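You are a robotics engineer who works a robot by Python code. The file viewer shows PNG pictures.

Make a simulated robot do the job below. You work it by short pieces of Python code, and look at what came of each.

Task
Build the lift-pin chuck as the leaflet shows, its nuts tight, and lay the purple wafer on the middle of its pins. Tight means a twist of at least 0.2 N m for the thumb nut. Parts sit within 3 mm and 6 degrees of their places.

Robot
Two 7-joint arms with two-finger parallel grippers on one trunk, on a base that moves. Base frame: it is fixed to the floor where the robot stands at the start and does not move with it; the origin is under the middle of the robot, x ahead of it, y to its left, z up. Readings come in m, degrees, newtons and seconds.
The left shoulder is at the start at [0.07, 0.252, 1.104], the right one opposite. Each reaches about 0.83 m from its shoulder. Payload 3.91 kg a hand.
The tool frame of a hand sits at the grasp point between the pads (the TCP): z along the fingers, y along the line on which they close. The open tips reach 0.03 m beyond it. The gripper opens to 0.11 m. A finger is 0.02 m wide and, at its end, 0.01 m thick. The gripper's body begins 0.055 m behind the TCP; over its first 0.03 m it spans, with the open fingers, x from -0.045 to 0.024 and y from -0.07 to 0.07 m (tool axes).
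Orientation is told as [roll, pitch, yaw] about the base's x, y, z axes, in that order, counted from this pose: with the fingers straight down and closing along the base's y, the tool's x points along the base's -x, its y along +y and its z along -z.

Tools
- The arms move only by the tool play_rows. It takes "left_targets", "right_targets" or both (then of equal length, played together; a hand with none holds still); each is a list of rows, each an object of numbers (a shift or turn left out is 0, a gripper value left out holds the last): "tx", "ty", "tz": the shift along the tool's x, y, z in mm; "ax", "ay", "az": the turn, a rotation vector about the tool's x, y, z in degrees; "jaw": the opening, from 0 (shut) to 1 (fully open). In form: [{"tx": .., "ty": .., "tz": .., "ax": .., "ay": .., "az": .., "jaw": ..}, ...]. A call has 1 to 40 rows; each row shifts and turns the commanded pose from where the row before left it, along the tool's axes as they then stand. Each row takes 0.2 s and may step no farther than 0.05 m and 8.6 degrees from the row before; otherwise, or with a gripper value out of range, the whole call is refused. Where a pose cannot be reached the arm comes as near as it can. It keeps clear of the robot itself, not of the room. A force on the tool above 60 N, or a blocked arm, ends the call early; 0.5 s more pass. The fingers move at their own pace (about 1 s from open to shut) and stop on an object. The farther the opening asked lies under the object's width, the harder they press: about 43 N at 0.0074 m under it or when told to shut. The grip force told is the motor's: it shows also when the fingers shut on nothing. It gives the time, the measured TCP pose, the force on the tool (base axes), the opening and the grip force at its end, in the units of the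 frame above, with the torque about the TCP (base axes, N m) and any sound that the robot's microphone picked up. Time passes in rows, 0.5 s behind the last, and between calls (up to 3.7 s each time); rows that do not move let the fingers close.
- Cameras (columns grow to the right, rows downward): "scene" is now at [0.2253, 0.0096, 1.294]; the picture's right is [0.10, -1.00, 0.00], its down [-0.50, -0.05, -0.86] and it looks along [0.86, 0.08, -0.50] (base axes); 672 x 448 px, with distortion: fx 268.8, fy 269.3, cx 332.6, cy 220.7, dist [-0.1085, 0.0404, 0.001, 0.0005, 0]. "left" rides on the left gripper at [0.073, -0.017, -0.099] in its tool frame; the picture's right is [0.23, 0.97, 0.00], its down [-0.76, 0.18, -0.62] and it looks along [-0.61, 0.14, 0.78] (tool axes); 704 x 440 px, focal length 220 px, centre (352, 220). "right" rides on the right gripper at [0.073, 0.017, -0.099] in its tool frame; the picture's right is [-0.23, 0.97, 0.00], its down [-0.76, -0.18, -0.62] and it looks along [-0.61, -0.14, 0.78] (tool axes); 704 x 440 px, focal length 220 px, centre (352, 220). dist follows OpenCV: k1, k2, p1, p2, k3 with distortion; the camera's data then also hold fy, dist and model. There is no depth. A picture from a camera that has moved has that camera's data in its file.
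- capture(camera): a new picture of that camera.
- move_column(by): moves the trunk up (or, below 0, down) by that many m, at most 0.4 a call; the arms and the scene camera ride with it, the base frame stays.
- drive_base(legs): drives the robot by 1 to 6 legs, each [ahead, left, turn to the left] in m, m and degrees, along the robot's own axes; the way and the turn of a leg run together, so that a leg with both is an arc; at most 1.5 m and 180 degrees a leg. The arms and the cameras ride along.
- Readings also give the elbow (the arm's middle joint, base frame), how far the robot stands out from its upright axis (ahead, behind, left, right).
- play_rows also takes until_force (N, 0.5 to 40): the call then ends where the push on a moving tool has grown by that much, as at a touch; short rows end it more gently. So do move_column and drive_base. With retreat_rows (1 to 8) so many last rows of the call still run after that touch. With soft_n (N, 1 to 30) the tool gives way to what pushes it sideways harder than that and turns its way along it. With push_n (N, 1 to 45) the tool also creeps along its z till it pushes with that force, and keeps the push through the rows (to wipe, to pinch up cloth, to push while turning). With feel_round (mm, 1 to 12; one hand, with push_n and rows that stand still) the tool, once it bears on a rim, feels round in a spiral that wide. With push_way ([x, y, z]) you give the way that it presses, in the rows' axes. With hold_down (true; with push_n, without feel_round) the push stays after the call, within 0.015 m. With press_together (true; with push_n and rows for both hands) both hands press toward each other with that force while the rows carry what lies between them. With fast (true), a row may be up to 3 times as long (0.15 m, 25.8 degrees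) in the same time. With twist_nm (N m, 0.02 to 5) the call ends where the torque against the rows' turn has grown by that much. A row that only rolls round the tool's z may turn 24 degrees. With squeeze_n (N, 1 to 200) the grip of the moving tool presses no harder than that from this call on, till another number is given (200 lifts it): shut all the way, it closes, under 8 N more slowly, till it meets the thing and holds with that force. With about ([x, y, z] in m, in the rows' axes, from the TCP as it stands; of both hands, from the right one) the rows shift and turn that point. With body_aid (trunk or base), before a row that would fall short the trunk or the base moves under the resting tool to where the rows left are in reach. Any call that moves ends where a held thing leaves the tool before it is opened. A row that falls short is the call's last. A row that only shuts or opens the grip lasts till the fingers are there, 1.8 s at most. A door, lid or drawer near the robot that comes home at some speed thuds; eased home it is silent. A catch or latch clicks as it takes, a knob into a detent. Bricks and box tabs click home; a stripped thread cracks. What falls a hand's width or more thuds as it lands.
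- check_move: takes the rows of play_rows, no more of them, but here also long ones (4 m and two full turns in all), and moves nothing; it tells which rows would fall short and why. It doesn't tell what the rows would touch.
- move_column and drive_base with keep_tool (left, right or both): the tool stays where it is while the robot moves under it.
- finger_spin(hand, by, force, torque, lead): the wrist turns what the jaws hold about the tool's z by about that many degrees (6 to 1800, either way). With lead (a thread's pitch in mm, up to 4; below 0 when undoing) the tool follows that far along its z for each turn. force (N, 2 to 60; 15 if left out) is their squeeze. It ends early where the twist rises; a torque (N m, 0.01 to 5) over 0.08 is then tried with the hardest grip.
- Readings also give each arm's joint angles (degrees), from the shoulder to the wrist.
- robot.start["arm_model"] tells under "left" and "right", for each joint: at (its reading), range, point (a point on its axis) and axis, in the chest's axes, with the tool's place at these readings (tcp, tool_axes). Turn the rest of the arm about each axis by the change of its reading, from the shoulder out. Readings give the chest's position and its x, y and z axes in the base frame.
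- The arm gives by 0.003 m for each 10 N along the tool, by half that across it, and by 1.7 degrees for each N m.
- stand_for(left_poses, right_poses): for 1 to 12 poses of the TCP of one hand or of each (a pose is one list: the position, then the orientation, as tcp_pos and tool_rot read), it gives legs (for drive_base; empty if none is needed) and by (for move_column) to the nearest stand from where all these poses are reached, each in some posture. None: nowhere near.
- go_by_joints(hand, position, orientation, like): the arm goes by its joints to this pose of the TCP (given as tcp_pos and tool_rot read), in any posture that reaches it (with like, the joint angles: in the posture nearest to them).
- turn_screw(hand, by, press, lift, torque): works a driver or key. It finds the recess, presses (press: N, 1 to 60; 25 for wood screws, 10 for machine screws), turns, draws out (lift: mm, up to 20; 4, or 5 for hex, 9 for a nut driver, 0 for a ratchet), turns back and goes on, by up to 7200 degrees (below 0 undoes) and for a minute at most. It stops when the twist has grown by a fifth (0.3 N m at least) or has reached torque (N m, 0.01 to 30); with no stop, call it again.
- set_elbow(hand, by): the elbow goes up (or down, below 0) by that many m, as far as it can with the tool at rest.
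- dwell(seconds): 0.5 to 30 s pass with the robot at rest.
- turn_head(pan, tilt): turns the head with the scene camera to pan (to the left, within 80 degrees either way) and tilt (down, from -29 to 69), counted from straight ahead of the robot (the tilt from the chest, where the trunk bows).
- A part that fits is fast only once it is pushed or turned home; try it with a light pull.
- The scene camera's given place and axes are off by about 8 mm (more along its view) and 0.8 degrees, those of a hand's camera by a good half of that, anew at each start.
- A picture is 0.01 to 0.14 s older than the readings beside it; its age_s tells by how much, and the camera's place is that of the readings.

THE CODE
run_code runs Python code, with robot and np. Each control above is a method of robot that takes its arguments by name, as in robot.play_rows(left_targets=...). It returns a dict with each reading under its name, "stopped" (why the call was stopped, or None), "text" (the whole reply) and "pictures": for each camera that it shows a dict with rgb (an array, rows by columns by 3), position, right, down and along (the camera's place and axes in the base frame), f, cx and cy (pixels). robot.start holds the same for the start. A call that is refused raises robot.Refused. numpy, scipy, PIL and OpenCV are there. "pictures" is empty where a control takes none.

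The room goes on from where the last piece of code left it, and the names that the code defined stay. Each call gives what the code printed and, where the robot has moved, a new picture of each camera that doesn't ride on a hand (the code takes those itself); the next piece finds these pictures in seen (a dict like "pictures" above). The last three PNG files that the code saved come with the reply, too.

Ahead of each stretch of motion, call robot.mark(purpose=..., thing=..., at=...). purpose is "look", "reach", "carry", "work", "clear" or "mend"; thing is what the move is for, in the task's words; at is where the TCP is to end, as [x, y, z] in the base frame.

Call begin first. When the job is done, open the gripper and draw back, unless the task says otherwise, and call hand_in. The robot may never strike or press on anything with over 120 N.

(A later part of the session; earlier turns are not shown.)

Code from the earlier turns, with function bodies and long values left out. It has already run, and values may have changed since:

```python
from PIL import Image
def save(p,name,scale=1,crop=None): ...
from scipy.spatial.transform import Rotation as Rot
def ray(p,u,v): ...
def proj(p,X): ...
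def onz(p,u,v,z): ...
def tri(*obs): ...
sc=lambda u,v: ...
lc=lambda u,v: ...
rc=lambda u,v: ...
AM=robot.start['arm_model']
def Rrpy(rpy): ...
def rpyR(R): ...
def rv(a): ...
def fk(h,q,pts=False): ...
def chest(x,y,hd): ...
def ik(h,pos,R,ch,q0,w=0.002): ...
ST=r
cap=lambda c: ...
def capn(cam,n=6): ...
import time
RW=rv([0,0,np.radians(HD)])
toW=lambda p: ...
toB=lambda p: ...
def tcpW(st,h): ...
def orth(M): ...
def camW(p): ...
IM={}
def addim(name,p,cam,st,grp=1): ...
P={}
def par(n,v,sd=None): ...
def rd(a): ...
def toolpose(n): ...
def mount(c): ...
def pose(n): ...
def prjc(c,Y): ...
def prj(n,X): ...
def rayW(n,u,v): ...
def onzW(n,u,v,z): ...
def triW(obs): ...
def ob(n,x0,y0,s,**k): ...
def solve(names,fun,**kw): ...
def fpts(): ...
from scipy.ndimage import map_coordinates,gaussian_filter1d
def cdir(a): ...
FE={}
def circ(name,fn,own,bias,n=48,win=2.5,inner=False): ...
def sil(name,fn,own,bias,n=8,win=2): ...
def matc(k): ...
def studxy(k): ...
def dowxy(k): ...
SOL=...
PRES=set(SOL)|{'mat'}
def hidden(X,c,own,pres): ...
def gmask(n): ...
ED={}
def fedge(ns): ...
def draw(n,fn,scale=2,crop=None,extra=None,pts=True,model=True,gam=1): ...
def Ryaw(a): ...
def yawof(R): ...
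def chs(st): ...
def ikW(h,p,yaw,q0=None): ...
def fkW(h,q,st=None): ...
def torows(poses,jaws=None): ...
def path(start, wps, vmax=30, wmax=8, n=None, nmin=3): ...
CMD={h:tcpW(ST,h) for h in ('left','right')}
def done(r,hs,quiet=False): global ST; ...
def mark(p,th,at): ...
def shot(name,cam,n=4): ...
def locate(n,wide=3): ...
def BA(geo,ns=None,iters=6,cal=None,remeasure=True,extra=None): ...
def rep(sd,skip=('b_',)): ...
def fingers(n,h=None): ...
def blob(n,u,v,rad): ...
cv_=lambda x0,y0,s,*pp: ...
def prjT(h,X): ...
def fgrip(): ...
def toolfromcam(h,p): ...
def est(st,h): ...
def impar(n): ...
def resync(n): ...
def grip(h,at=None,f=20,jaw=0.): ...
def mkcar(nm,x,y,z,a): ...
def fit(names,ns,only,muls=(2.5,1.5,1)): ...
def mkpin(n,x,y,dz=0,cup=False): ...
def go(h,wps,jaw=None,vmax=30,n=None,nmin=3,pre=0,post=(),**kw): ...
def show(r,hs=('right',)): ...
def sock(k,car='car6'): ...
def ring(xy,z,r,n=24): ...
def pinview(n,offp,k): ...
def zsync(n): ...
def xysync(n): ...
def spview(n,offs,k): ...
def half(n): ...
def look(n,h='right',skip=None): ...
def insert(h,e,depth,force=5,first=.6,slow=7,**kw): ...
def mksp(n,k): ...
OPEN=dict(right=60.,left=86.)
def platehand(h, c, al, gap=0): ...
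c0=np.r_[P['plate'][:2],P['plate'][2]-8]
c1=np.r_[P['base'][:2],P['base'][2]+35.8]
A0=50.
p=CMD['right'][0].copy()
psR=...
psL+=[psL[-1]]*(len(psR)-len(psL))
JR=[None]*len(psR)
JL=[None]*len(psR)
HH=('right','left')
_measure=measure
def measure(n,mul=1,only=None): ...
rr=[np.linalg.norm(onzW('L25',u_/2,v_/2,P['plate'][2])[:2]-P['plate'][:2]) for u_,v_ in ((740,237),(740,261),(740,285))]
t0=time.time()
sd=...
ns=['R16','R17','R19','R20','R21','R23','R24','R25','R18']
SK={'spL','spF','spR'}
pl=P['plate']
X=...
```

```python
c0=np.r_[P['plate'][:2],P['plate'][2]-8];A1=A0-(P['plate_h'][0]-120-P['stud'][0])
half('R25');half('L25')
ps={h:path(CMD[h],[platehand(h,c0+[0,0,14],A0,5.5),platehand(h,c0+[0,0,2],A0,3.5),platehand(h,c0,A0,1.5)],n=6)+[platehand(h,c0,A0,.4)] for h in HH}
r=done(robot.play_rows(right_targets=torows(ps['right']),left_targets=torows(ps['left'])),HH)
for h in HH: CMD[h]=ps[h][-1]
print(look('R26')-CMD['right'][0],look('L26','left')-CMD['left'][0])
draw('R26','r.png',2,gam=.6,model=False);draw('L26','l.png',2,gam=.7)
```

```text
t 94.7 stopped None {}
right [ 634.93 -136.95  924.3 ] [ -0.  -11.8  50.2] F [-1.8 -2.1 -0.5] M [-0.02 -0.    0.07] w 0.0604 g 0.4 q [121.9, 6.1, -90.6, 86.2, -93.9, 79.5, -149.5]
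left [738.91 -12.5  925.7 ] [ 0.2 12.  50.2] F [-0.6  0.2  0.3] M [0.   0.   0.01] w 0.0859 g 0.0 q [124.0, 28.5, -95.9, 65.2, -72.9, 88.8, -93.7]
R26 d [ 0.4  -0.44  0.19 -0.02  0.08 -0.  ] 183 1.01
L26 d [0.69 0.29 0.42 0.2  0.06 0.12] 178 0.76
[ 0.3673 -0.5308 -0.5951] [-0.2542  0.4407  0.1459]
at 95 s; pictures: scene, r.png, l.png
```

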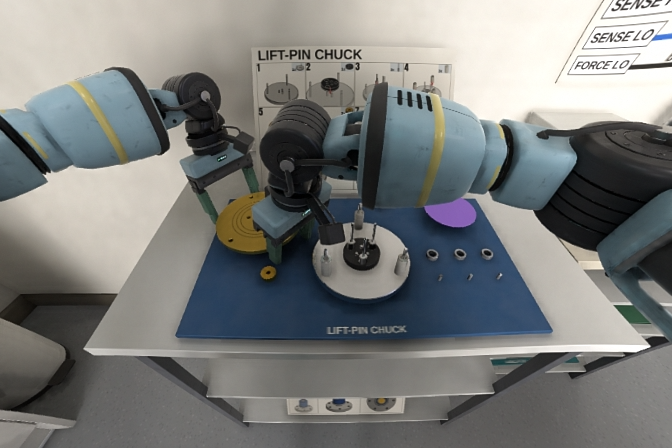

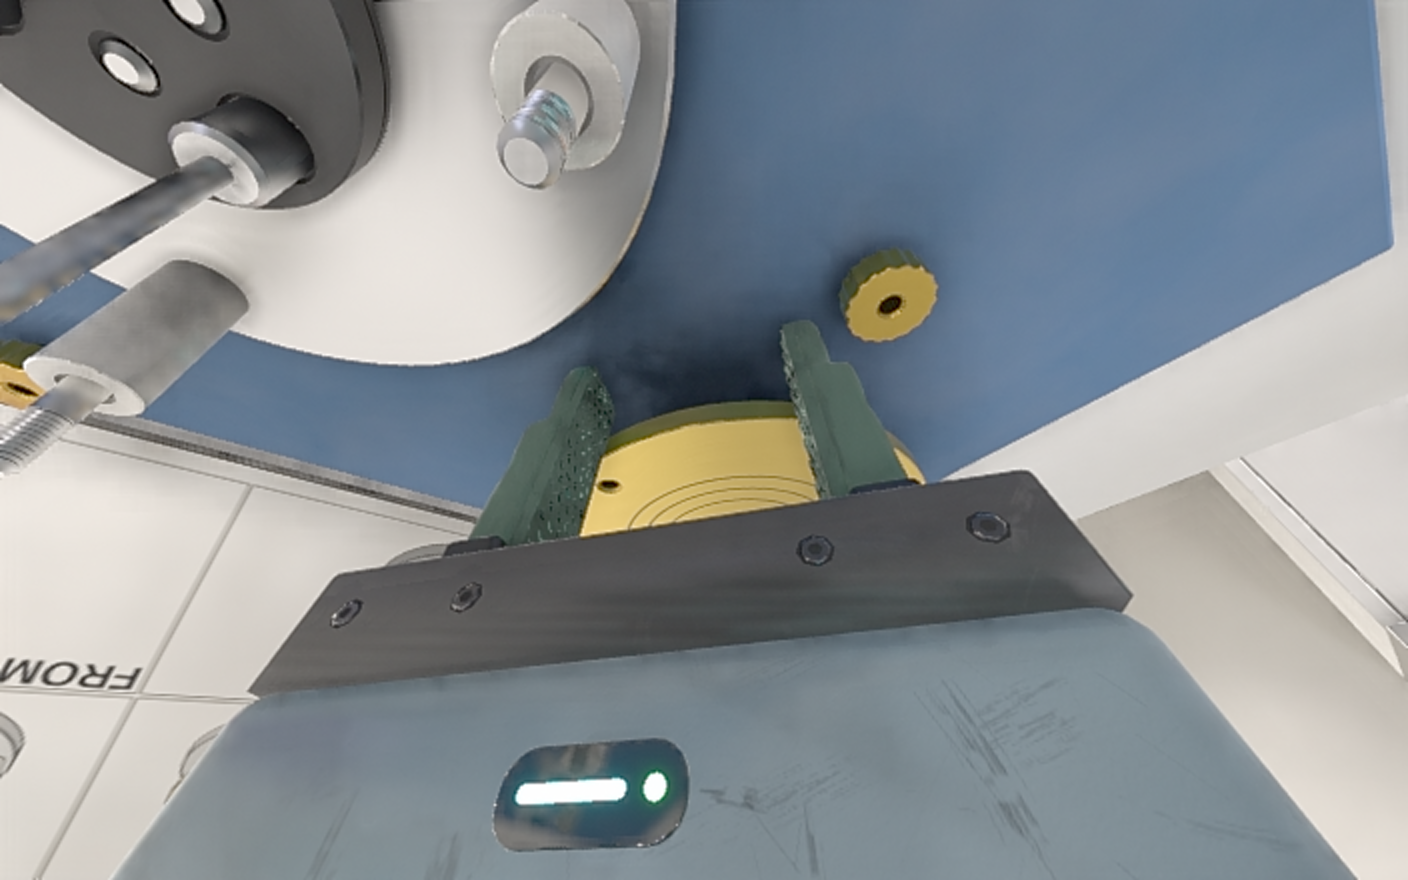

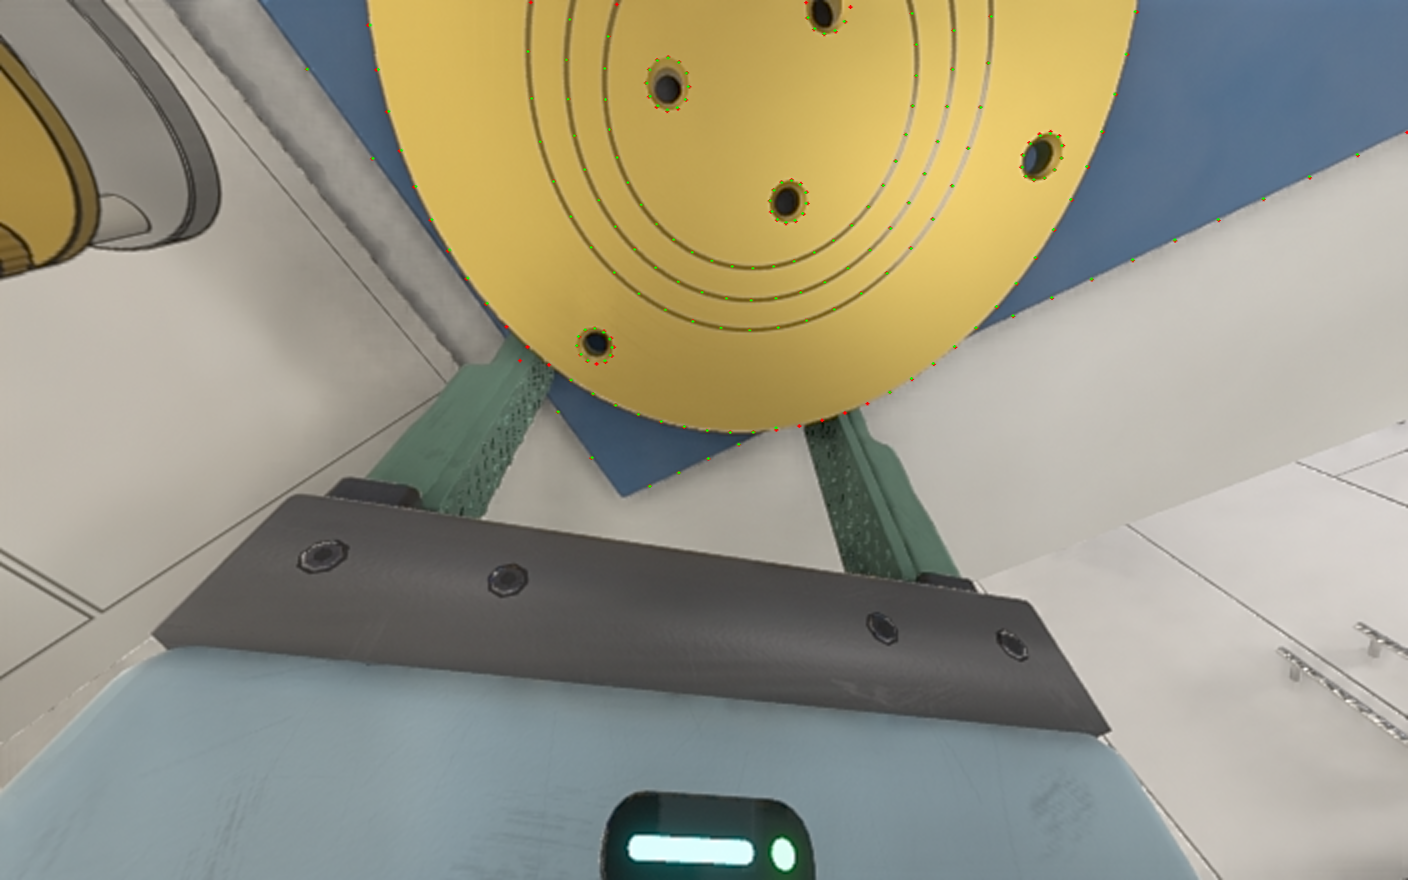

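```python
def rigid_rows(cs,als,tilts=None):
    # rows for both hands that move the plate's middle along cs with yaw als (used with about)
    out={}
    for h in HH:
        R=CMD[h][1];out[h]=torows([(np.array(c,float),(rd([*tilts[i],0]) if tilts is not None else np.eye(3))@rd([0,0,a-als[0]])@R) for i,(c,a) in enumerate(zip(cs,als))])
    return out
def carry2(cs,als,tilts=None,force=18,**kw):
    global MID,AL
    rows=rigid_rows(cs,als,tilts);t,R=est(ST,'right');t2=est(ST,'left')[0];mid=t+(t2-t)*FR
    about=[float(x) for x in CMD['right'][1].T@(mid-t)/1000]
    r=robot.play_rows(right_targets=rows['right'],left_targets=rows['left'],about=about,**(dict(push_n=force,press_together=True) if force else {}),**kw);done(r,HH)
    Q=(rd([*tilts[-1],0]) if tilts is not None else np.eye(3))@rd([0,0,als[-1]-als[0]])
    for h in HH: CMD[h]=(cs[-1]+Q@(CMD[h][0]-cs[0]),Q@CMD[h][1]);print(h,'off',(est(r,h)[0]-CMD[h][0]).round(2))
    MID=np.array(cs[-1],float);AL=als[-1];return r
pR,pL=CMD['right'][0],CMD['left'][0];FR=np.linalg.norm(c0[:2]-pR[:2])/np.linalg.norm(pL-pR);MID=np.r_[c0[:2],pR[2]];AL=A0;DZ=MID[2]-c0[2]
mark('carry','gold top plate',platehand('right',c1,A1)[0])
zs=[0,0,0,0,0,1,3,6,8,8,8]
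r=carry2([MID+[0,0,z] for z in zs],[AL]*len(zs));print(r['text'])
def mkplate(nm,c,al):
    par(nm,[*c,al,0,0],[8,8,8,5,5,5])   # centre of top face, hole angle, tilts
    def T(X): p=P[nm];return X@(rd([p[4],p[5],0])@rd([0,0,p[3]])).T+p[:3]
    def add(fn,ctr,rad,n,bias,win,inner=False,line=False):
        FE[fn]=dict(g=lambda s,c:T(np.stack([ctr[0]+rad*np.cos(s),ctr[1]+rad*np.sin(s),0*s],1)),s=np.arange(n)*2*np.pi/n,own=nm,bias=bias,win=win,inner=inner,line=line)
        if inner: FE[fn]['sel']=lambda s,c:np.full(len(s),(lambda d:d[2]>1.1*np.linalg.norm(d[:2]) and d[2]<200)(c-FE[fn]['g'](s,c).mean(0)))
    add(nm,(0,0),P['plate'][3],90,'gold',2.5)
    for k in range(3):
        add(nm+'r%d'%k,(0,0),P['rings'][k],40,'line',2,line=True)
        add(nm+'H%d'%k,P['plate_h'][1]*cdir(120*k),P['plate_h'][3],20,'goldh',1.5,True);add(nm+'h%d'%k,P['plate_h'][2]*cdir(60+120*k),P['plate_h'][4],16,'goldh',1.5,True)
    SOL[nm]=lambda:[(*P[nm][:2],P[nm][2]-8,P[nm][2],78)]
def plateshot(i,guess=None):
    nm='pl%d'%i;ns=['R%d'%i,'L%d'%i,'S%d'%i]
    for n,c in zip(ns,('right','left','scene')): shot(n,c);IM[n]['pres'].add(nm);IM[n]['skip']=set(SK)|{nm}
    t,R=IM[ns[1]]['ref'];Rp=R@INL[1];mkplate(nm,t+R@INL[0],np.degrees(np.arctan2(Rp[1,0],Rp[0,0])))
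    for n in ns: locate(n,2);IM[n]['skip']=set(SK)
    fit([nm],ns,{nm},(2,1.5,1));sd=BA([nm],ns,cal=[]);sd=BA([nm],ns,cal=[]);rep(sd)
    t,R=toolpose(ns[1]);p=P[nm];INL[:]=[R.T@(p[:3]-t),R.T@rd([p[4],p[5],0])@rd([0,0,p[3]])]
    t2,R2=toolpose(ns[0]);print('in left',INL[0].round(2),'in right',(R2.T@(p[:3]-t2)).round(2));return p
t,R=toolpose('L26');INL=[R.T@(P['plate'][:3]-t),R.T@rd([0,0,P['plate_h'][0]-120])];t2,R2=toolpose('R26');print(INL[0],R2.T@(P['plate'][:3]-t2))
PRES.discard('plate');plateshot(27);draw('L27','l.png',2,gam=.7)
```

```text
t 96.9 stopped None {'left_mean force': [8.09, 15.91, -1.78], 'right_mean force': [-8.49, -15.92, -2.06]}
right [ 636.66 -134.53  932.5 ] [  0.  -10.9  50.3] F [-12.5 -13.   -2.2] M [-0.19  0.17  0.15] w 0.0607 g 1.5 q [122.4, 5.1, -90.2, 84.5, -92.7, 80.7, -150.5]
left [740.03 -11.16 933.5 ] [ 0.1 11.1 50.8] F [12.  13.4 -1.8] M [ 0.17 -0.21  0.06] w 0.0864 g 4.0 q [124.8, 28.8, -95.7, 66.1, -73.5, 89.2, -92.4]
right off [ 1.54  2.56 -2.33]
left off [-0.4   1.23 -0.57]
t: 96.9
left_tcp_pos: [0.7141, 0.1945, 0.9335]
left_tool_rot: [0.1, 11.1, 66.9]
left_wrist_force: [7.8, 16.2, -1.8]
left_mean force: [8.09, 15.91, -1.78]
left_moment: [0.22, -0.16, 0.06]
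left_gripper_width: 0.0864
left_grip_force: 4.0
left_joint angles: [124.8, 28.8, -95.7, 66.1, -73.5, 89.2, -92.4]
left_elbow: [0.4322, 0.3109, 1.1223]
right_tcp_pos: [0.649, 0.0473, 0.9325]
right_tool_rot: [0.0, -10.9, 66.4]
right_wrist_force: [-8.4, -16.0, -2.2]
right_mean force: [-8.49, -15.92, -2.06]
right_moment: [-0.23, 0.11, 0.15]
right_gripper_width: 0.0607
right_grip_force: 1.5
right_joint angles: [122.4, 5.1, -90.2, 84.5, -92.7, 80.7, -150.5]
right_elbow: [0.6326, -0.2967, 1.1158]
left joints allow a turn about the tool's z of: [80.0, -280.0]
right joints allow a turn about the tool's z of: [320.0, -20.0]
trunk travel left (down, up): [-0.364, 0.15]
robot x, y, heading: [0.177, -0.1615, 16.3]
stands out: [0.695, 0.302, 0.457, 0.319]
chest position: [0.2275, -0.1507, 1.1092]
chest axes: [[0.8338, 0.2406, -0.4969], [-0.2773, 0.9608, 0.0], [0.4774, 0.1378, 0.8678]]
head pan, tilt: [0.0, 45.0]
[75.115  -0.0989 22.8314] [-82.1979   0.3721  23.3351]
R27 d [ 1.16 -0.27  0.    0.03 -0.01 -0.  ] 156 1.06
L27 d [ 0.72  1.03  0.84  0.01 -0.01  0.03] 16 0.29
S27 d [-0.5   0.08 -0.28  0.   -0.07 -0.02] 319 0.82
{'pl27': array([691.56, -69.96, 926.31,  24.84,   0.12,  -0.47])} 209 0.81
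pl27 [691.5  -69.97 926.13  24.77  -0.    -0.35] +- [0.34 0.28 0.41 0.11 0.14 0.14]
d_R27 [ 1.13 -0.25  0.01  0.02 -0.    0.01] +- [0.06 0.03 0.07 0.03 0.04 0.03]
d_L27 [ 0.68  0.99  0.6   0.02 -0.01 -0.  ] +- [0.34 0.3  0.44 0.07 0.07 0.06]
d_S27 [-0.3   0.05 -0.1   0.01 -0.04 -0.02] +- [0.46 0.44 0.42 0.04 0.07 0.05]
in left [74.09  0.09 22.25] in right [-81.99   0.36  21.12]
at 97 s; pictures: scene, l.png
```

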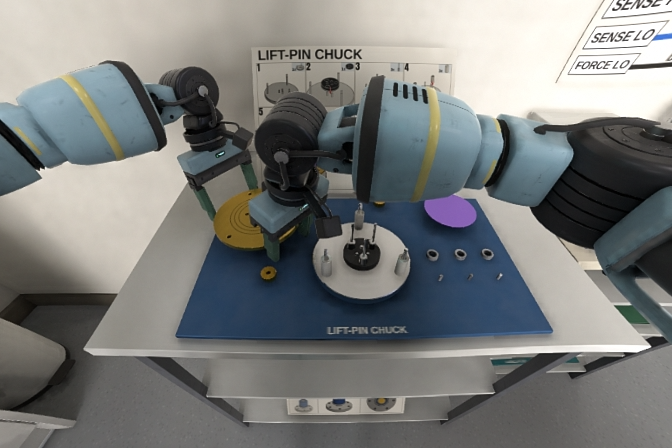

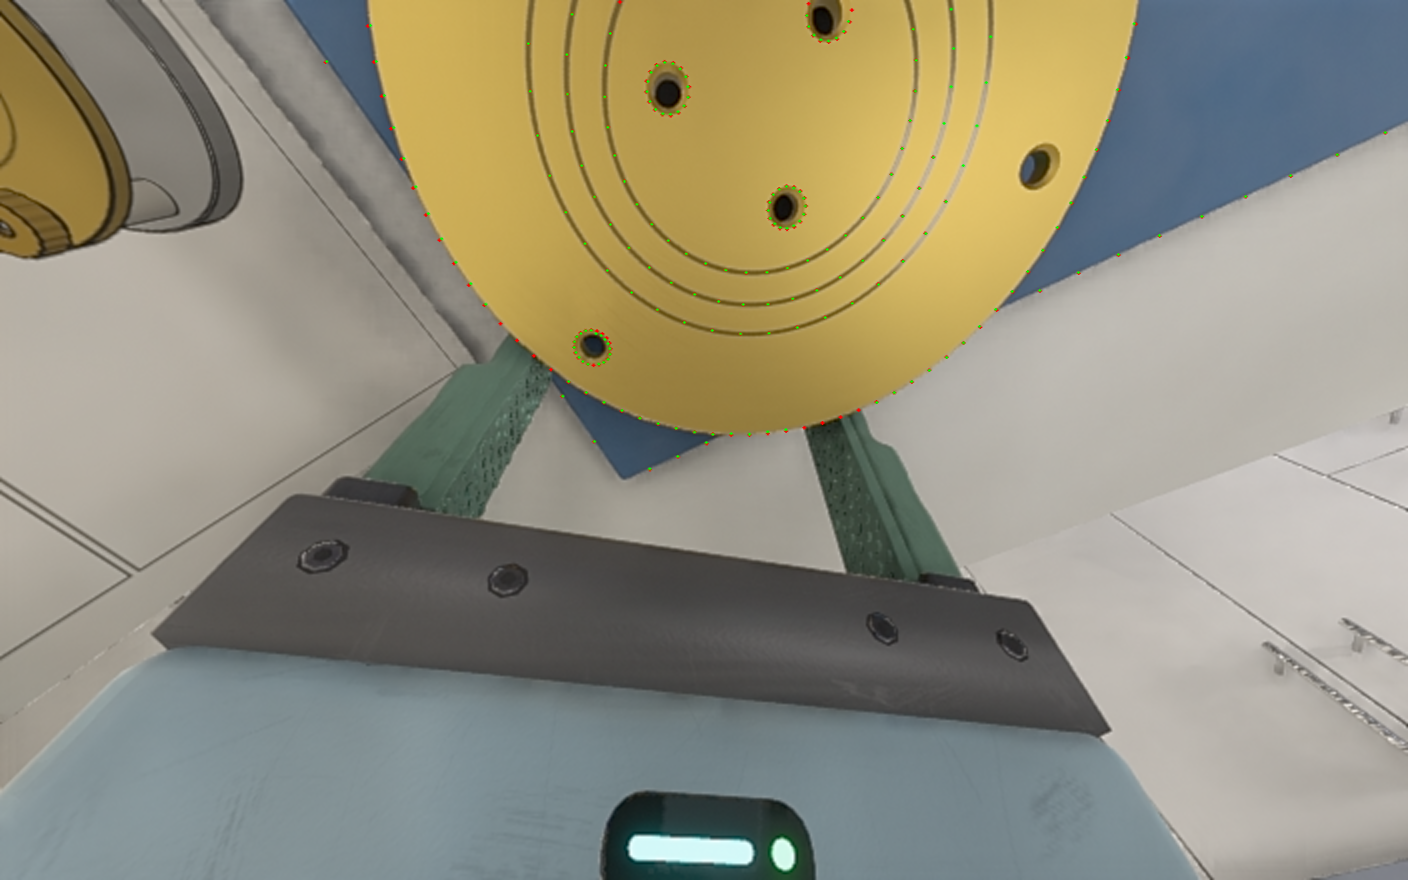

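```python
def syncplate(i):
    global MID
    p=P['pl%d'%i];d=np.r_[p[:2],p[2]-8+DZ]-MID;MID=MID+d
    for h in HH: CMD[h]=(est(ST,h)[0],CMD[h][1])
syncplate(27);al0=AL;p27=P['pl27'].copy()
r=carry2([MID+[0,0,z] for z in (0,3,9,15,18)],[AL-a for a in (0,.2,.6,1,1.2)])
sh=(est(r,'left')[0]-CMD['left'][0])-(est(r,'right')[0]-CMD['right'][0]);F=RW.T@r['left_wrist_force'];side=np.r_[cdir(AL+90),0];print('shear',sh@side,F@side)
assert abs(sh@side)<1.5 and abs(F@side)<4 and r['stopped'] is None
tgt=np.r_[P['base'][:2]+[-.2,.08],974+DZ];alt=al0-(p27[3]-P['stud'][0])
ps=path((MID,Ryaw(AL)),[(MID+[-3,-6,45],AL-2),([676,-112,1002+DZ],AL-7),([628,-218,1002+DZ],alt+3),(tgt+[0,2,14],alt),(tgt+[0,0,1.5],alt)],vmax=16)+[(tgt,Ryaw(alt))]*2
print(len(ps));r=carry2([p for p,R in ps],[yawof(R) for p,R in ps]);print(r.get('left_mean force'))
p=plateshot(28);print('err',p[:2]-P['base'][:2],p[3]-P['stud'][0],'underside',p[2]-8);draw('L28','l.png',2,gam=.7);draw('R28','r.png',2,gam=.7)
```

```text
t 98.2 stopped None {}
right [ 636.76 -134.56  949.6 ] [ -0.1 -11.1  49.1] F [-12.9 -12.6  -1.7] M [-0.14  0.21  0.13] w 0.0612 g 2.9 q [124.0, 4.9, -89.1, 84.7, -91.7, 82.2, -148.8]
left [740.34 -11.87 951.2 ] [ 0.1 11.2 49.5] F [12.9 11.9 -2.1] M [ 0.17 -0.21  0.07] w 0.0868 g 4.2 q [126.2, 28.2, -95.0, 65.1, -72.9, 91.3, -93.6]
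right off [ 0.27 -0.49 -0.38]
left off [-0.5   0.02 -0.13]
shear 0.9201765363679427 -1.8776847298205195
23
t 103.1 stopped None {}
right [ 546.88 -286.91  989.2 ] [  0.  -12.1  25.3] F [-0.5 -0.9 -0.8] M [-0.03  0.02  0.01] w 0.0605 g 0.0 q [128.1, 31.9, -84.6, 122.8, -89.8, 89.4, -114.1]
left [ 672.67 -222.88  990.3 ] [ 0.  12.3 25.6] F [ 1.  -0.2  0.5] M [-0.01  0.03  0.04] w 0.0861 g 0.5 q [127.9, 4.7, -89.6, 63.3, -71.0, 95.6, -94.4]
right off [7.38 2.33 1.58]
left off [-11.21  -3.38   0.53]
None
R28 d [ 0.14  0.31 -0.02 -0.02  0.07  0.04] 146 0.63
L28 d [ 0.83  0.14  0.1   0.14 -0.06 -0.08] 74 0.56
S28 d [ 0.53 -0.58  0.52  0.    0.05  0.1 ] 110 0.66
{'pl28': array([ 602.8 , -254.6 ,  983.04,    3.2 ,   -0.08,    1.4 ])} 49 1.53
pl28 [ 602.19 -254.39  982.91    1.52    0.27    2.05] +- [0.23 0.27 0.48 1.16 0.3  0.46]
d_R28 [ 0.1   0.29 -0.05 -0.01  0.04  0.03] +- [0.14 0.2  0.12 0.03 0.06 0.04]
d_L28 [ 0.74  0.41  0.18  0.07 -0.03 -0.09] +- [0.19 0.2  0.12 0.05 0.07 0.04]
d_S28 [ 0.29 -0.43  0.33  0.    0.01  0.06] +- [0.55 0.61 0.46 0.06 0.08 0.07]
in left [74.49  1.57 23.03] in right [-61.89   4.88  19.17]
err [-13.3775  -1.6055] 1.285970608539222 underside 974.9114263652765
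at 103 s; pictures: scene, l.png, r.png
```

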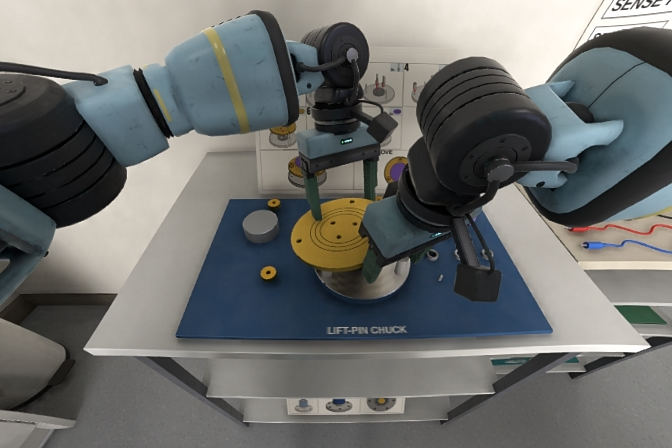

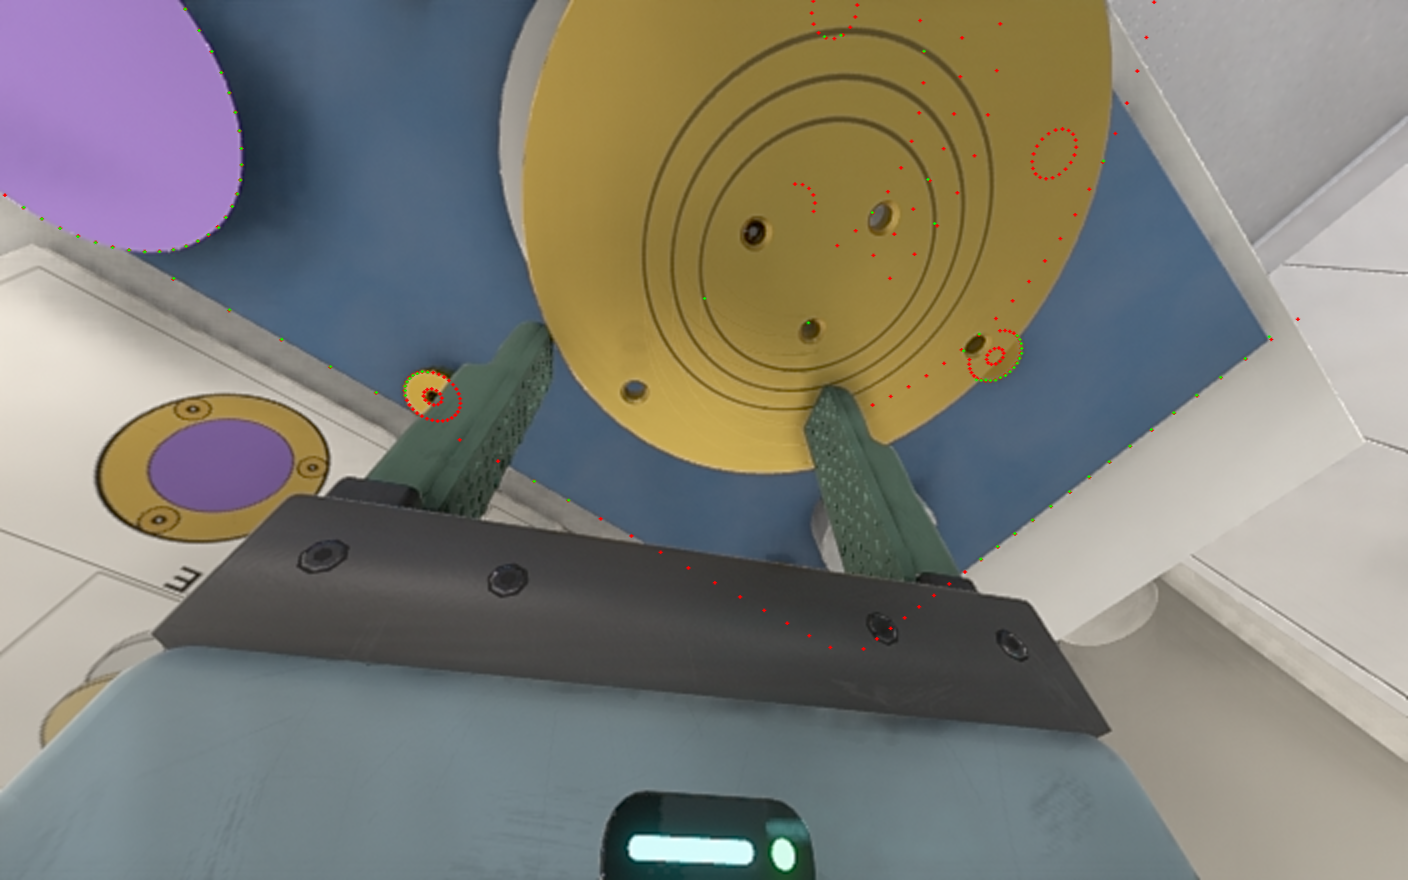

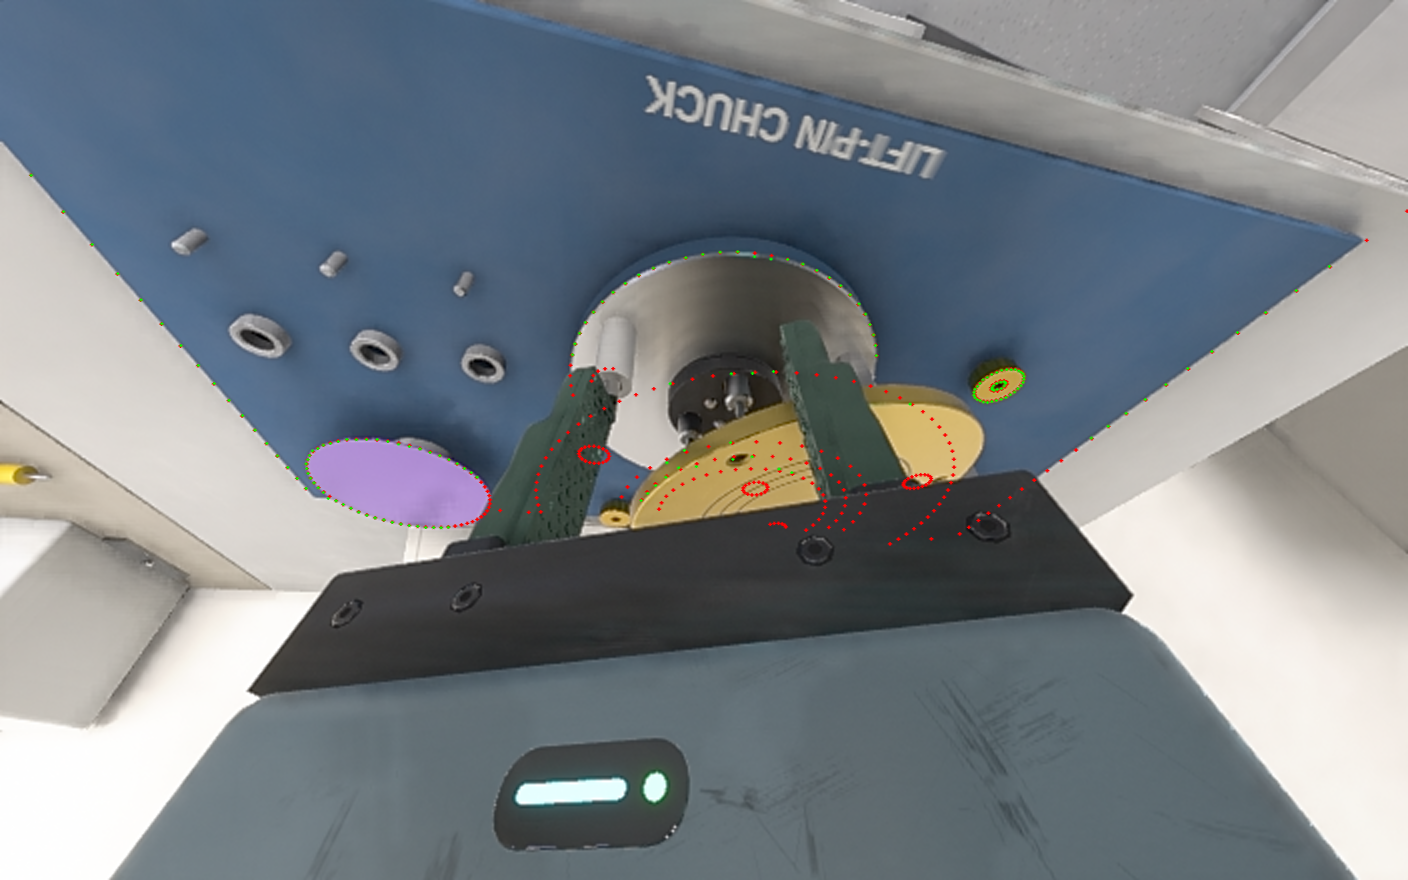

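```python
print(ST['text'])
def plT(nm,X): p=P[nm];return np.atleast_2d(X)@(rd([p[4],p[5],0])@rd([0,0,p[3]])).T+p[:3]
Hh_=lambda a:[*(66.1*cdir(a)),0];hh_=lambda a:[*(20*cdir(a)),0]
obs=[('L28',hh_(300),755/2,232/2),('L28',hh_(180),884/2,218/2),('L28',hh_(60),812/2,331/2),('L28',Hh_(0),635/2,391/2),('L28',Hh_(120),977/2,347/2),('R28',Hh_(240),370,230),('S28',Hh_(120),298,240),('S28',Hh_(0),351,203),('S28',hh_(180),338.5,236.5)]
par('pl28',[620,-225,972,0,0,0],50)
f=lambda:np.concatenate([prj(n,plT('pl28',X))[0]-[a,b] for n,X,a,b in obs])
solve(['pl28'],f);print(P['pl28'],f().round(1))
_hidden=hidden
def hidden(X,c,own,pres):
    if own[:2]=='pl' and own!='plate': return np.zeros(len(X),bool)
    return _hidden(X,c,own,pres)
ns=['R28','L28','S28'];fit(['pl28'],ns,{'pl28'},(1.5,1));BA(['pl28'],ns,cal=[]);rep(BA(['pl28'],ns,cal=[]))
def inplate(nm,X): p=P[nm];return (np.atleast_2d(X)-p[:3])@(rd([p[4],p[5],0])@rd([0,0,p[3]]))+[0,0,8]
def supports(nm):
    for n,X in [('stud'+'FLR'[k],[*studxy(k),958]) for k in range(3)]+[(n,[*P[n][:2],968.2]) for n in ('pinA','pinB','pinC')]:
        y=inplate(nm,X)[0];print(n,'in plate (z from underside)',y.round(1),'r',np.linalg.norm(y[:2]).round(1))
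supports('pl28')
for n,h,sx in (('R28','right',-1),('L28','left',1)):
    t,R=toolpose(n)
    for sy in (1,-1):
        for x in (sx*9.5,-sx*9.5):
            X=t+R@[x,sy*OPEN[h]/2,30];y=inplate('pl28',X)[0];print(h,sy,x,X.round(1),y.round(1),np.linalg.norm(y[:2]).round(1))
draw('L28','l.png',3,(230,0,580,260),gam=.7);draw('R28','r.png',6,(270,115,510,275),gam=.6,model=False,extra=np.vstack([ring(P[n][:2],926.8,6,12) for n in ('pinA','pinB','pinC')]+[[[*P[n][:2],z] for z in range(930,969,4)] for n in ('pinA','pinB','pinC')]));draw('S28','s.png',6,(230,180,430,310),gam=.7)
```

```text
t: 103.1
left_tcp_pos: [0.7081, -0.0276, 0.9903]
left_tool_rot: [0.0, 12.3, 41.7]
left_wrist_force: [1.0, 0.1, 0.5]
left_moment: [-0.02, 0.03, 0.04]
left_gripper_width: 0.0861
left_grip_force: 0.5
left_joint angles: [127.9, 4.7, -89.6, 63.3, -71.0, 95.6, -94.4]
left_elbow: [0.4931, 0.1869, 1.1472]
right_tcp_pos: [0.605, -0.124, 0.9892]
right_tool_rot: [0.0, -12.1, 41.4]
right_wrist_force: [-0.2, -1.0, -0.8]
right_moment: [-0.03, 0.01, 0.01]
right_gripper_width: 0.0605
right_grip_force: 0.0
right_joint angles: [128.1, 31.9, -84.6, 122.8, -89.8, 89.4, -114.1]
right_elbow: [0.6426, -0.4512, 1.1458]
left joints allow a turn about the tool's z of: [80.0, -290.0]
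right joints allow a turn about the tool's z of: [280.0, -50.0]
trunk travel left (down, up): [-0.364, 0.15]
robot x, y, heading: [0.177, -0.1615, 16.3]
stands out: [0.642, 0.303, 0.318, 0.465]
chest position: [0.2273, -0.1508, 1.1092]
chest axes: [[0.8339, 0.2407, -0.4967], [-0.2773, 0.9608, 0.0001], [0.4772, 0.1377, 0.8679]]
head pan, tilt: [0.0, 45.0]
[ 616.0189 -219.1162  968.0046  -15.9331   -9.9022    6.7534] [ 0.4  0.6 -0.3  0.2 -0.2 -0.2 -0.3 -0.6  0.4 -0.4 -0.2 -0.1  0.1  0.1  0.4 -0.9 -0.7  0. ]
{'pl28': array([ 616.13, -219.35,  968.31,  -15.72,  -10.25,    5.93])} 348 0.75
pl28 [ 616.18 -219.7   968.38  -15.69  -10.24    5.84] +- [0.17 0.14 0.15 0.11 0.1  0.1 ]
d_R28 [ 0.03  0.39 -0.08 -0.02  0.03  0.03] +- [0.13 0.19 0.12 0.03 0.05 0.04]
d_L28 [ 0.87  0.06  0.22  0.12  0.04 -0.03] +- [0.18 0.13 0.13 0.04 0.06 0.05]
d_S28 [ 0.36 -0.46  0.37  0.01  0.03  0.06] +- [0.51 0.56 0.44 0.06 0.07 0.07]
studF in plate (z from underside) [ 72.4 -11.9  -1.4] r 73.4
studL in plate (z from underside) [-38.7  15.9  -1.3] r 41.8
studR in plate (z from underside) [ -6.7 -92.1 -21.6] r 92.4
pinA in plate (z from underside) [ 13.4 -12.7   5.9] r 18.4
pinB in plate (z from underside) [ 22.3 -45.   -0.2] r 50.2
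pinC in plate (z from underside) [-11.4 -36.3  -0.1] r 38.1
right 1 -9.5 [ 547.1 -252.6  961.3] [-56.9 -47.7 -11.7] 74.2
right 1 9.5 [ 530.3 -260.6  957.4] [-70.7 -58.8 -18.7] 91.9
right -1 -9.5 [ 572.8 -306.8  961.3] [-17.3 -92.2 -18.7] 93.8
right -1 9.5 [ 556.  -314.8  957.4] [ -31.1 -103.3  -25.7] 107.9
left 1 9.5 [ 640.4 -190.6  962.5] [15.5 35.   9.8] 38.3
left 1 -9.5 [ 657.1 -182.6  958.5] [29.6 47.7  9. ] 56.1
left -1 9.5 [ 677.5 -268.2  962.3] [ 72.5 -28.6  -0.3] 78.0
left -1 -9.5 [ 694.3 -260.2  958.3] [ 86.6 -15.9  -1.2] 88.1
at 103 s; pictures: l.png, r.png, s.png
```

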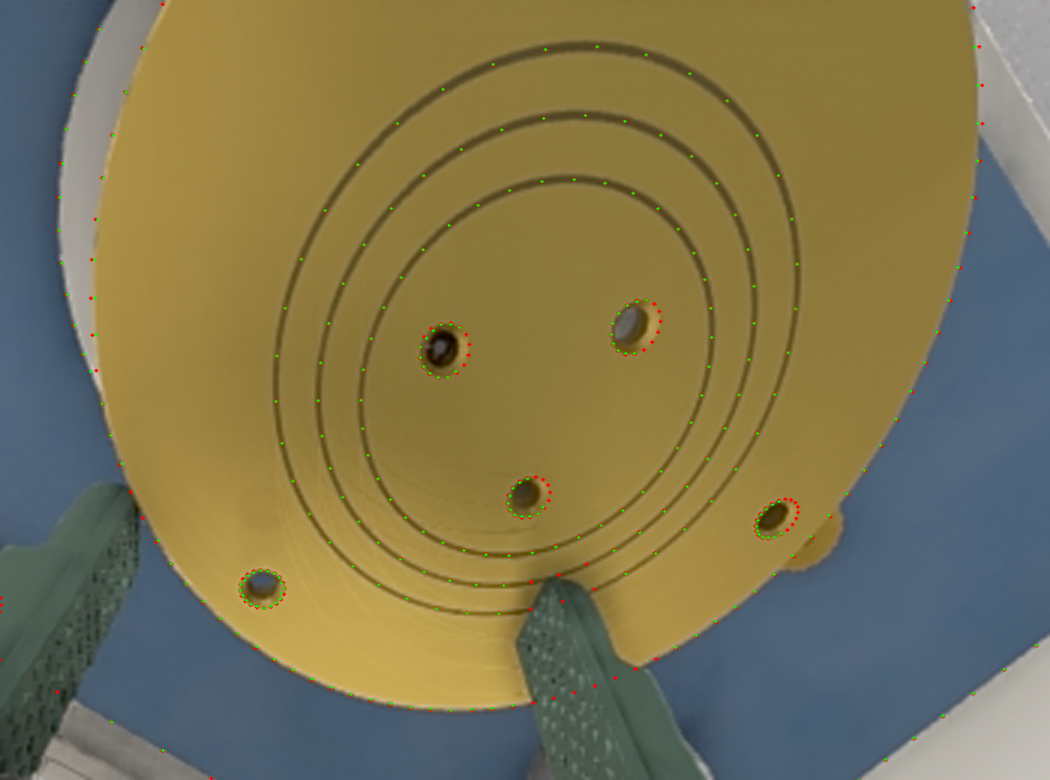

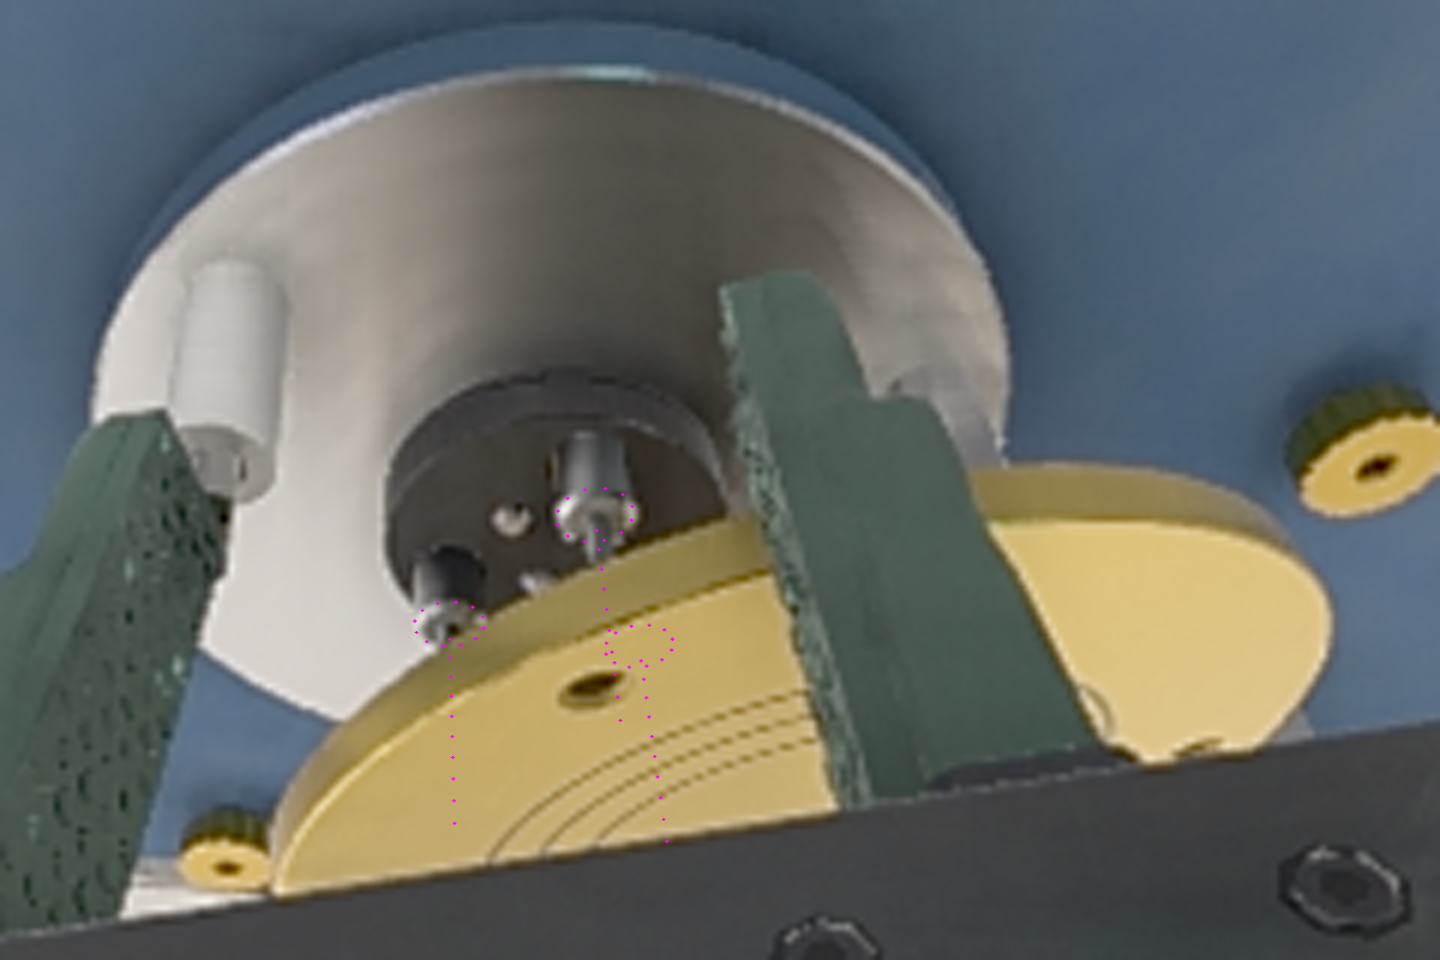

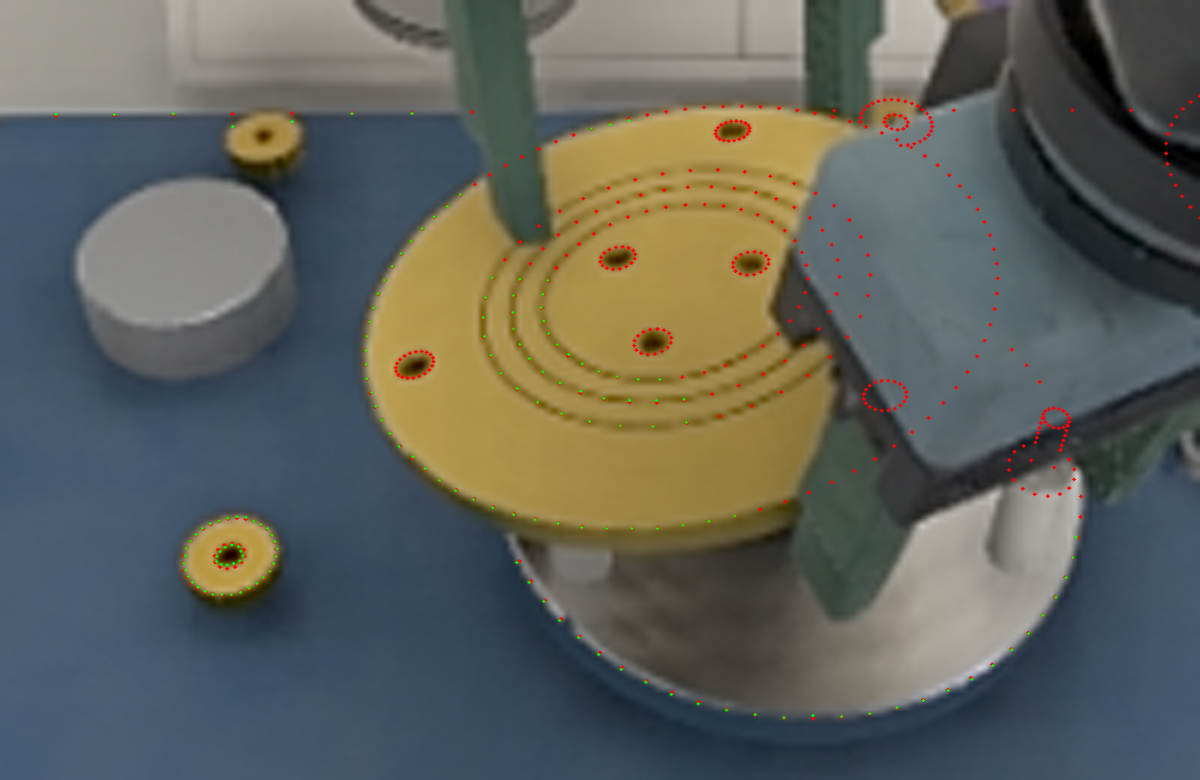

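```python
a_,B_=mount('right');f_,cx_,cy_=P['k_right']
for uv in ((338,571),(1033,471),(249,692),(1133,598)):
    d=B_@[(uv[0]/2-.25-cx_)/f_,(uv[1]/2-.25-cy_)/f_,1];print('rail',(a_+d*(22.9-a_[0])/d[0]).round(1))
print('table',triW([('R28',1407/2,215/2),('L28',1365/2,440/2)]),triW([('R25',1342/2,320/2),('L28',1365/2,440/2),('L25',1305/2,367/2),('S1',86,347)]),'mat near',onzW('R16',142/2,172/2,886.6),onzW('R25',1256/2,198/2,886.6))
p=P['pl28'];Qp=rd([p[4],p[5],0]);cm=p[:3]-4*Qp[:,2]
def pinch(cm,Q,be,sy=1,rad=82):
    z=-Q@np.r_[cdir(be),0];y=Q[:,2]*sy;return cm-z*rad,np.array([np.cross(y,z),y,z]).T
cf=np.r_[P['base'][:2],944];dA=P['stud'][0]-p[3];c_,A_=chs(ST)
rng=np.random.default_rng(0);rg=np.array(AM['right']['range']);qn=np.array(ST['right_joint angles'])
for be in (170,185,200):
  for sy in (1,-1):
    T0=pinch(cm,Qp,be,sy);T1=pinch(cf,np.eye(3),be+dA,sy)
    q=qn.copy();t0_,R0_=est(ST,'right');w=Rot.from_matrix(T0[1]@R0_.T).as_rotvec()
    for s in (.33,.66,1): q,e=ik('right',toB(t0_+(T0[0]-t0_)*s),RW@rv(w*s)@R0_,chs(ST),q)
    q1,e1=ik('right',toB(T1[0]),RW@T1[1],chs(ST),q);J=fk('right',q1,True)
    print(be,sy,round(np.degrees(np.linalg.norm(w))),q.round(),round(e,4),q1.round(),round(e1,4),'elbow',toW(c_+A_@J[3]).round(),'wrist',toW(c_+A_@J[5]).round())
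```

```text
rail [ 22.9 -54.  -54.9]
rail [ 22.9  54.9 -56. ]
rail [ 22.9 -53.5 -74.2]
rail [ 22.9  54.4 -74.3]
table [477.7765  99.7215 872.7541] [466.967  145.7633 879.4791] mat near [ 487.5931 -521.14    886.6   ] [485.0891  15.7044 886.6   ]
170 1 125 [ 151.  -23. -127.  125. -125.  115.   60.] 0.0001 [ 151.  -23. -145.  139. -147.  115.   84.] 0.0043 elbow [ 463. -314. 1233.] wrist [ 347. -281.  949.]
170 -1 101 [ 151.  -23. -127.  125. -125.  115. -120.] 0.0001 [ 151.  -23. -145.  139. -147.  115.  -96.] 0.0043 elbow [ 463. -314. 1233.] wrist [ 347. -281.  949.]
185 1 116 [ 149.  -11. -130.  138. -147.  113.   54.] 0.0001 [ 149.  -14. -147.  144. -164.  115.   75.] 0.0323 elbow [ 485. -365. 1234.] wrist [ 350. -311.  961.]
185 -1 105 [ 151.  -13. -130.  138. -145.  112. -123.] 0.0001 [ 149.  -14. -147.  144. -164.  115. -105.] 0.0323 elbow [ 485. -365. 1234.] wrist [ 350. -311.  961.]
200 1 107 [ 158.  -10. -142.  144. -164.  100.   62.] 0.0112 [ 154.  -15. -147.  144. -164.  108.   76.] 0.0844 elbow [ 469. -356. 1258.] wrist [ 358. -310.  973.]
200 -1 111 [ 158.  -10. -142.  144. -164.  100. -118.] 0.0111 [ 154.  -15. -147.  144. -164.  108. -104.] 0.0843 elbow [ 469. -356. 1258.] wrist [ 358. -310.  973.]
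at 103 s; pictures: none, as the robot has not moved
```

```python
def margin(h,q): g=np.array(AM[h]['range']);return min((q-g[:,0]).min(),(g[:,1]-q).min())
def search(h,T,back=0,left=0,N=14):
    ch=(c_+RW@[-back/1000,left/1000,0],A_);g=np.array(AM[h]['range']);out=[]
    for i in range(N):
        q,e=ik(h,toB(T[0]),RW@T[1],ch,rng.uniform(g[:,0],g[:,1])*.8)
        if e<1e-3 and not any(np.abs(q-o).max()<15 for o in out): out.append(q)
    for q in sorted(out,key=lambda q:np.abs(q-ST[h+'_joint angles']).sum()):
        J=fk(h,q,True);print('   ',q.round(),'margin',round(margin(h,q)),'elbow',toW(ch[0]+A_@J[3]).round())
for h,be,back in (('right',165,0),('right',180,0),('left',150,0),('left',180,0),('right',200,100),('right',210,140)):
    print(h,be,back);search(h,pinch(cf,np.eye(3),be,-1),back)
```

```text
right 165 0
    [ 34.  -4. -61. 124. -80. -81. -40.] margin 19 elbow [ 235. -410.  771.]
    [ 32.  -6. -60. 124.  99.  78. 139.] margin 17 elbow [ 221. -402.  771.]
right 180 0
    [ 32.   7. -58. 135. -64. -70. -44.] margin 9 elbow [ 224. -476.  767.]
    [ 25.   2. -53. 135. 115.  61. 132.] margin 9 elbow [ 184. -448.  765.]
left 150 0
    [ 114.   21. -121.  137.  -29.  -92. -162.] margin 7 elbow [ 510.  142. 1052.]
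    [ 61.  28. -72. 137. 145.  63. -27.] margin 7 elbow [360. 173. 840.]
    [ 28.   8. -43. 137. -20. -44. 110.] margin 7 elbow [208.  68. 766.]
left 180 0
    [ 38.  -5. -66. 121. 110.  75. -40.] margin 18 elbow [253. -11. 775.]
    [ 36.  -6. -65. 121. -71. -72. 139.] margin 17 elbow [242. -16. 774.]
right 200 100
    [ 67.  36. -66. 129. -30. -59. -18.] margin 15 elbow [ 275. -636.  880.]
    [ 49.  26. -46. 129. -25. -50. -40.] margin 15 elbow [ 216. -586.  815.]
    [ 46.  23. -42. 129. 156.  48. 135.] margin 8 elbow [ 203. -572.  804.]
    [ -60.  147.   57.  129.  154.   82. -155.] margin 0 elbow [ 387. -620. 1083.]
    [-61. 146.  58. 129. -26. -82.  24.] margin 1 elbow [ 385. -623. 1078.]
right 210 140
    [ 66.  39. -56. 121. -18. -37. -24.] margin 23 elbow [ 228. -652.  888.]
    [ 56.  33. -43. 121.  -8. -34. -42.] margin 23 elbow [ 202. -621.  847.]
    [ 49.  26. -34. 121.   2. -34. -60.] margin 23 elbow [ 181. -588.  818.]
    [  38.   -1.  -13.  121. -154.   42.   71.] margin 10 elbow [ 130. -449.  774.]
    [ 63.  38. -53. 121. 164.  36. 153.] margin 0 elbow [ 222. -646.  878.]
at 103 s; pictures: none, as the robot has not moved
```

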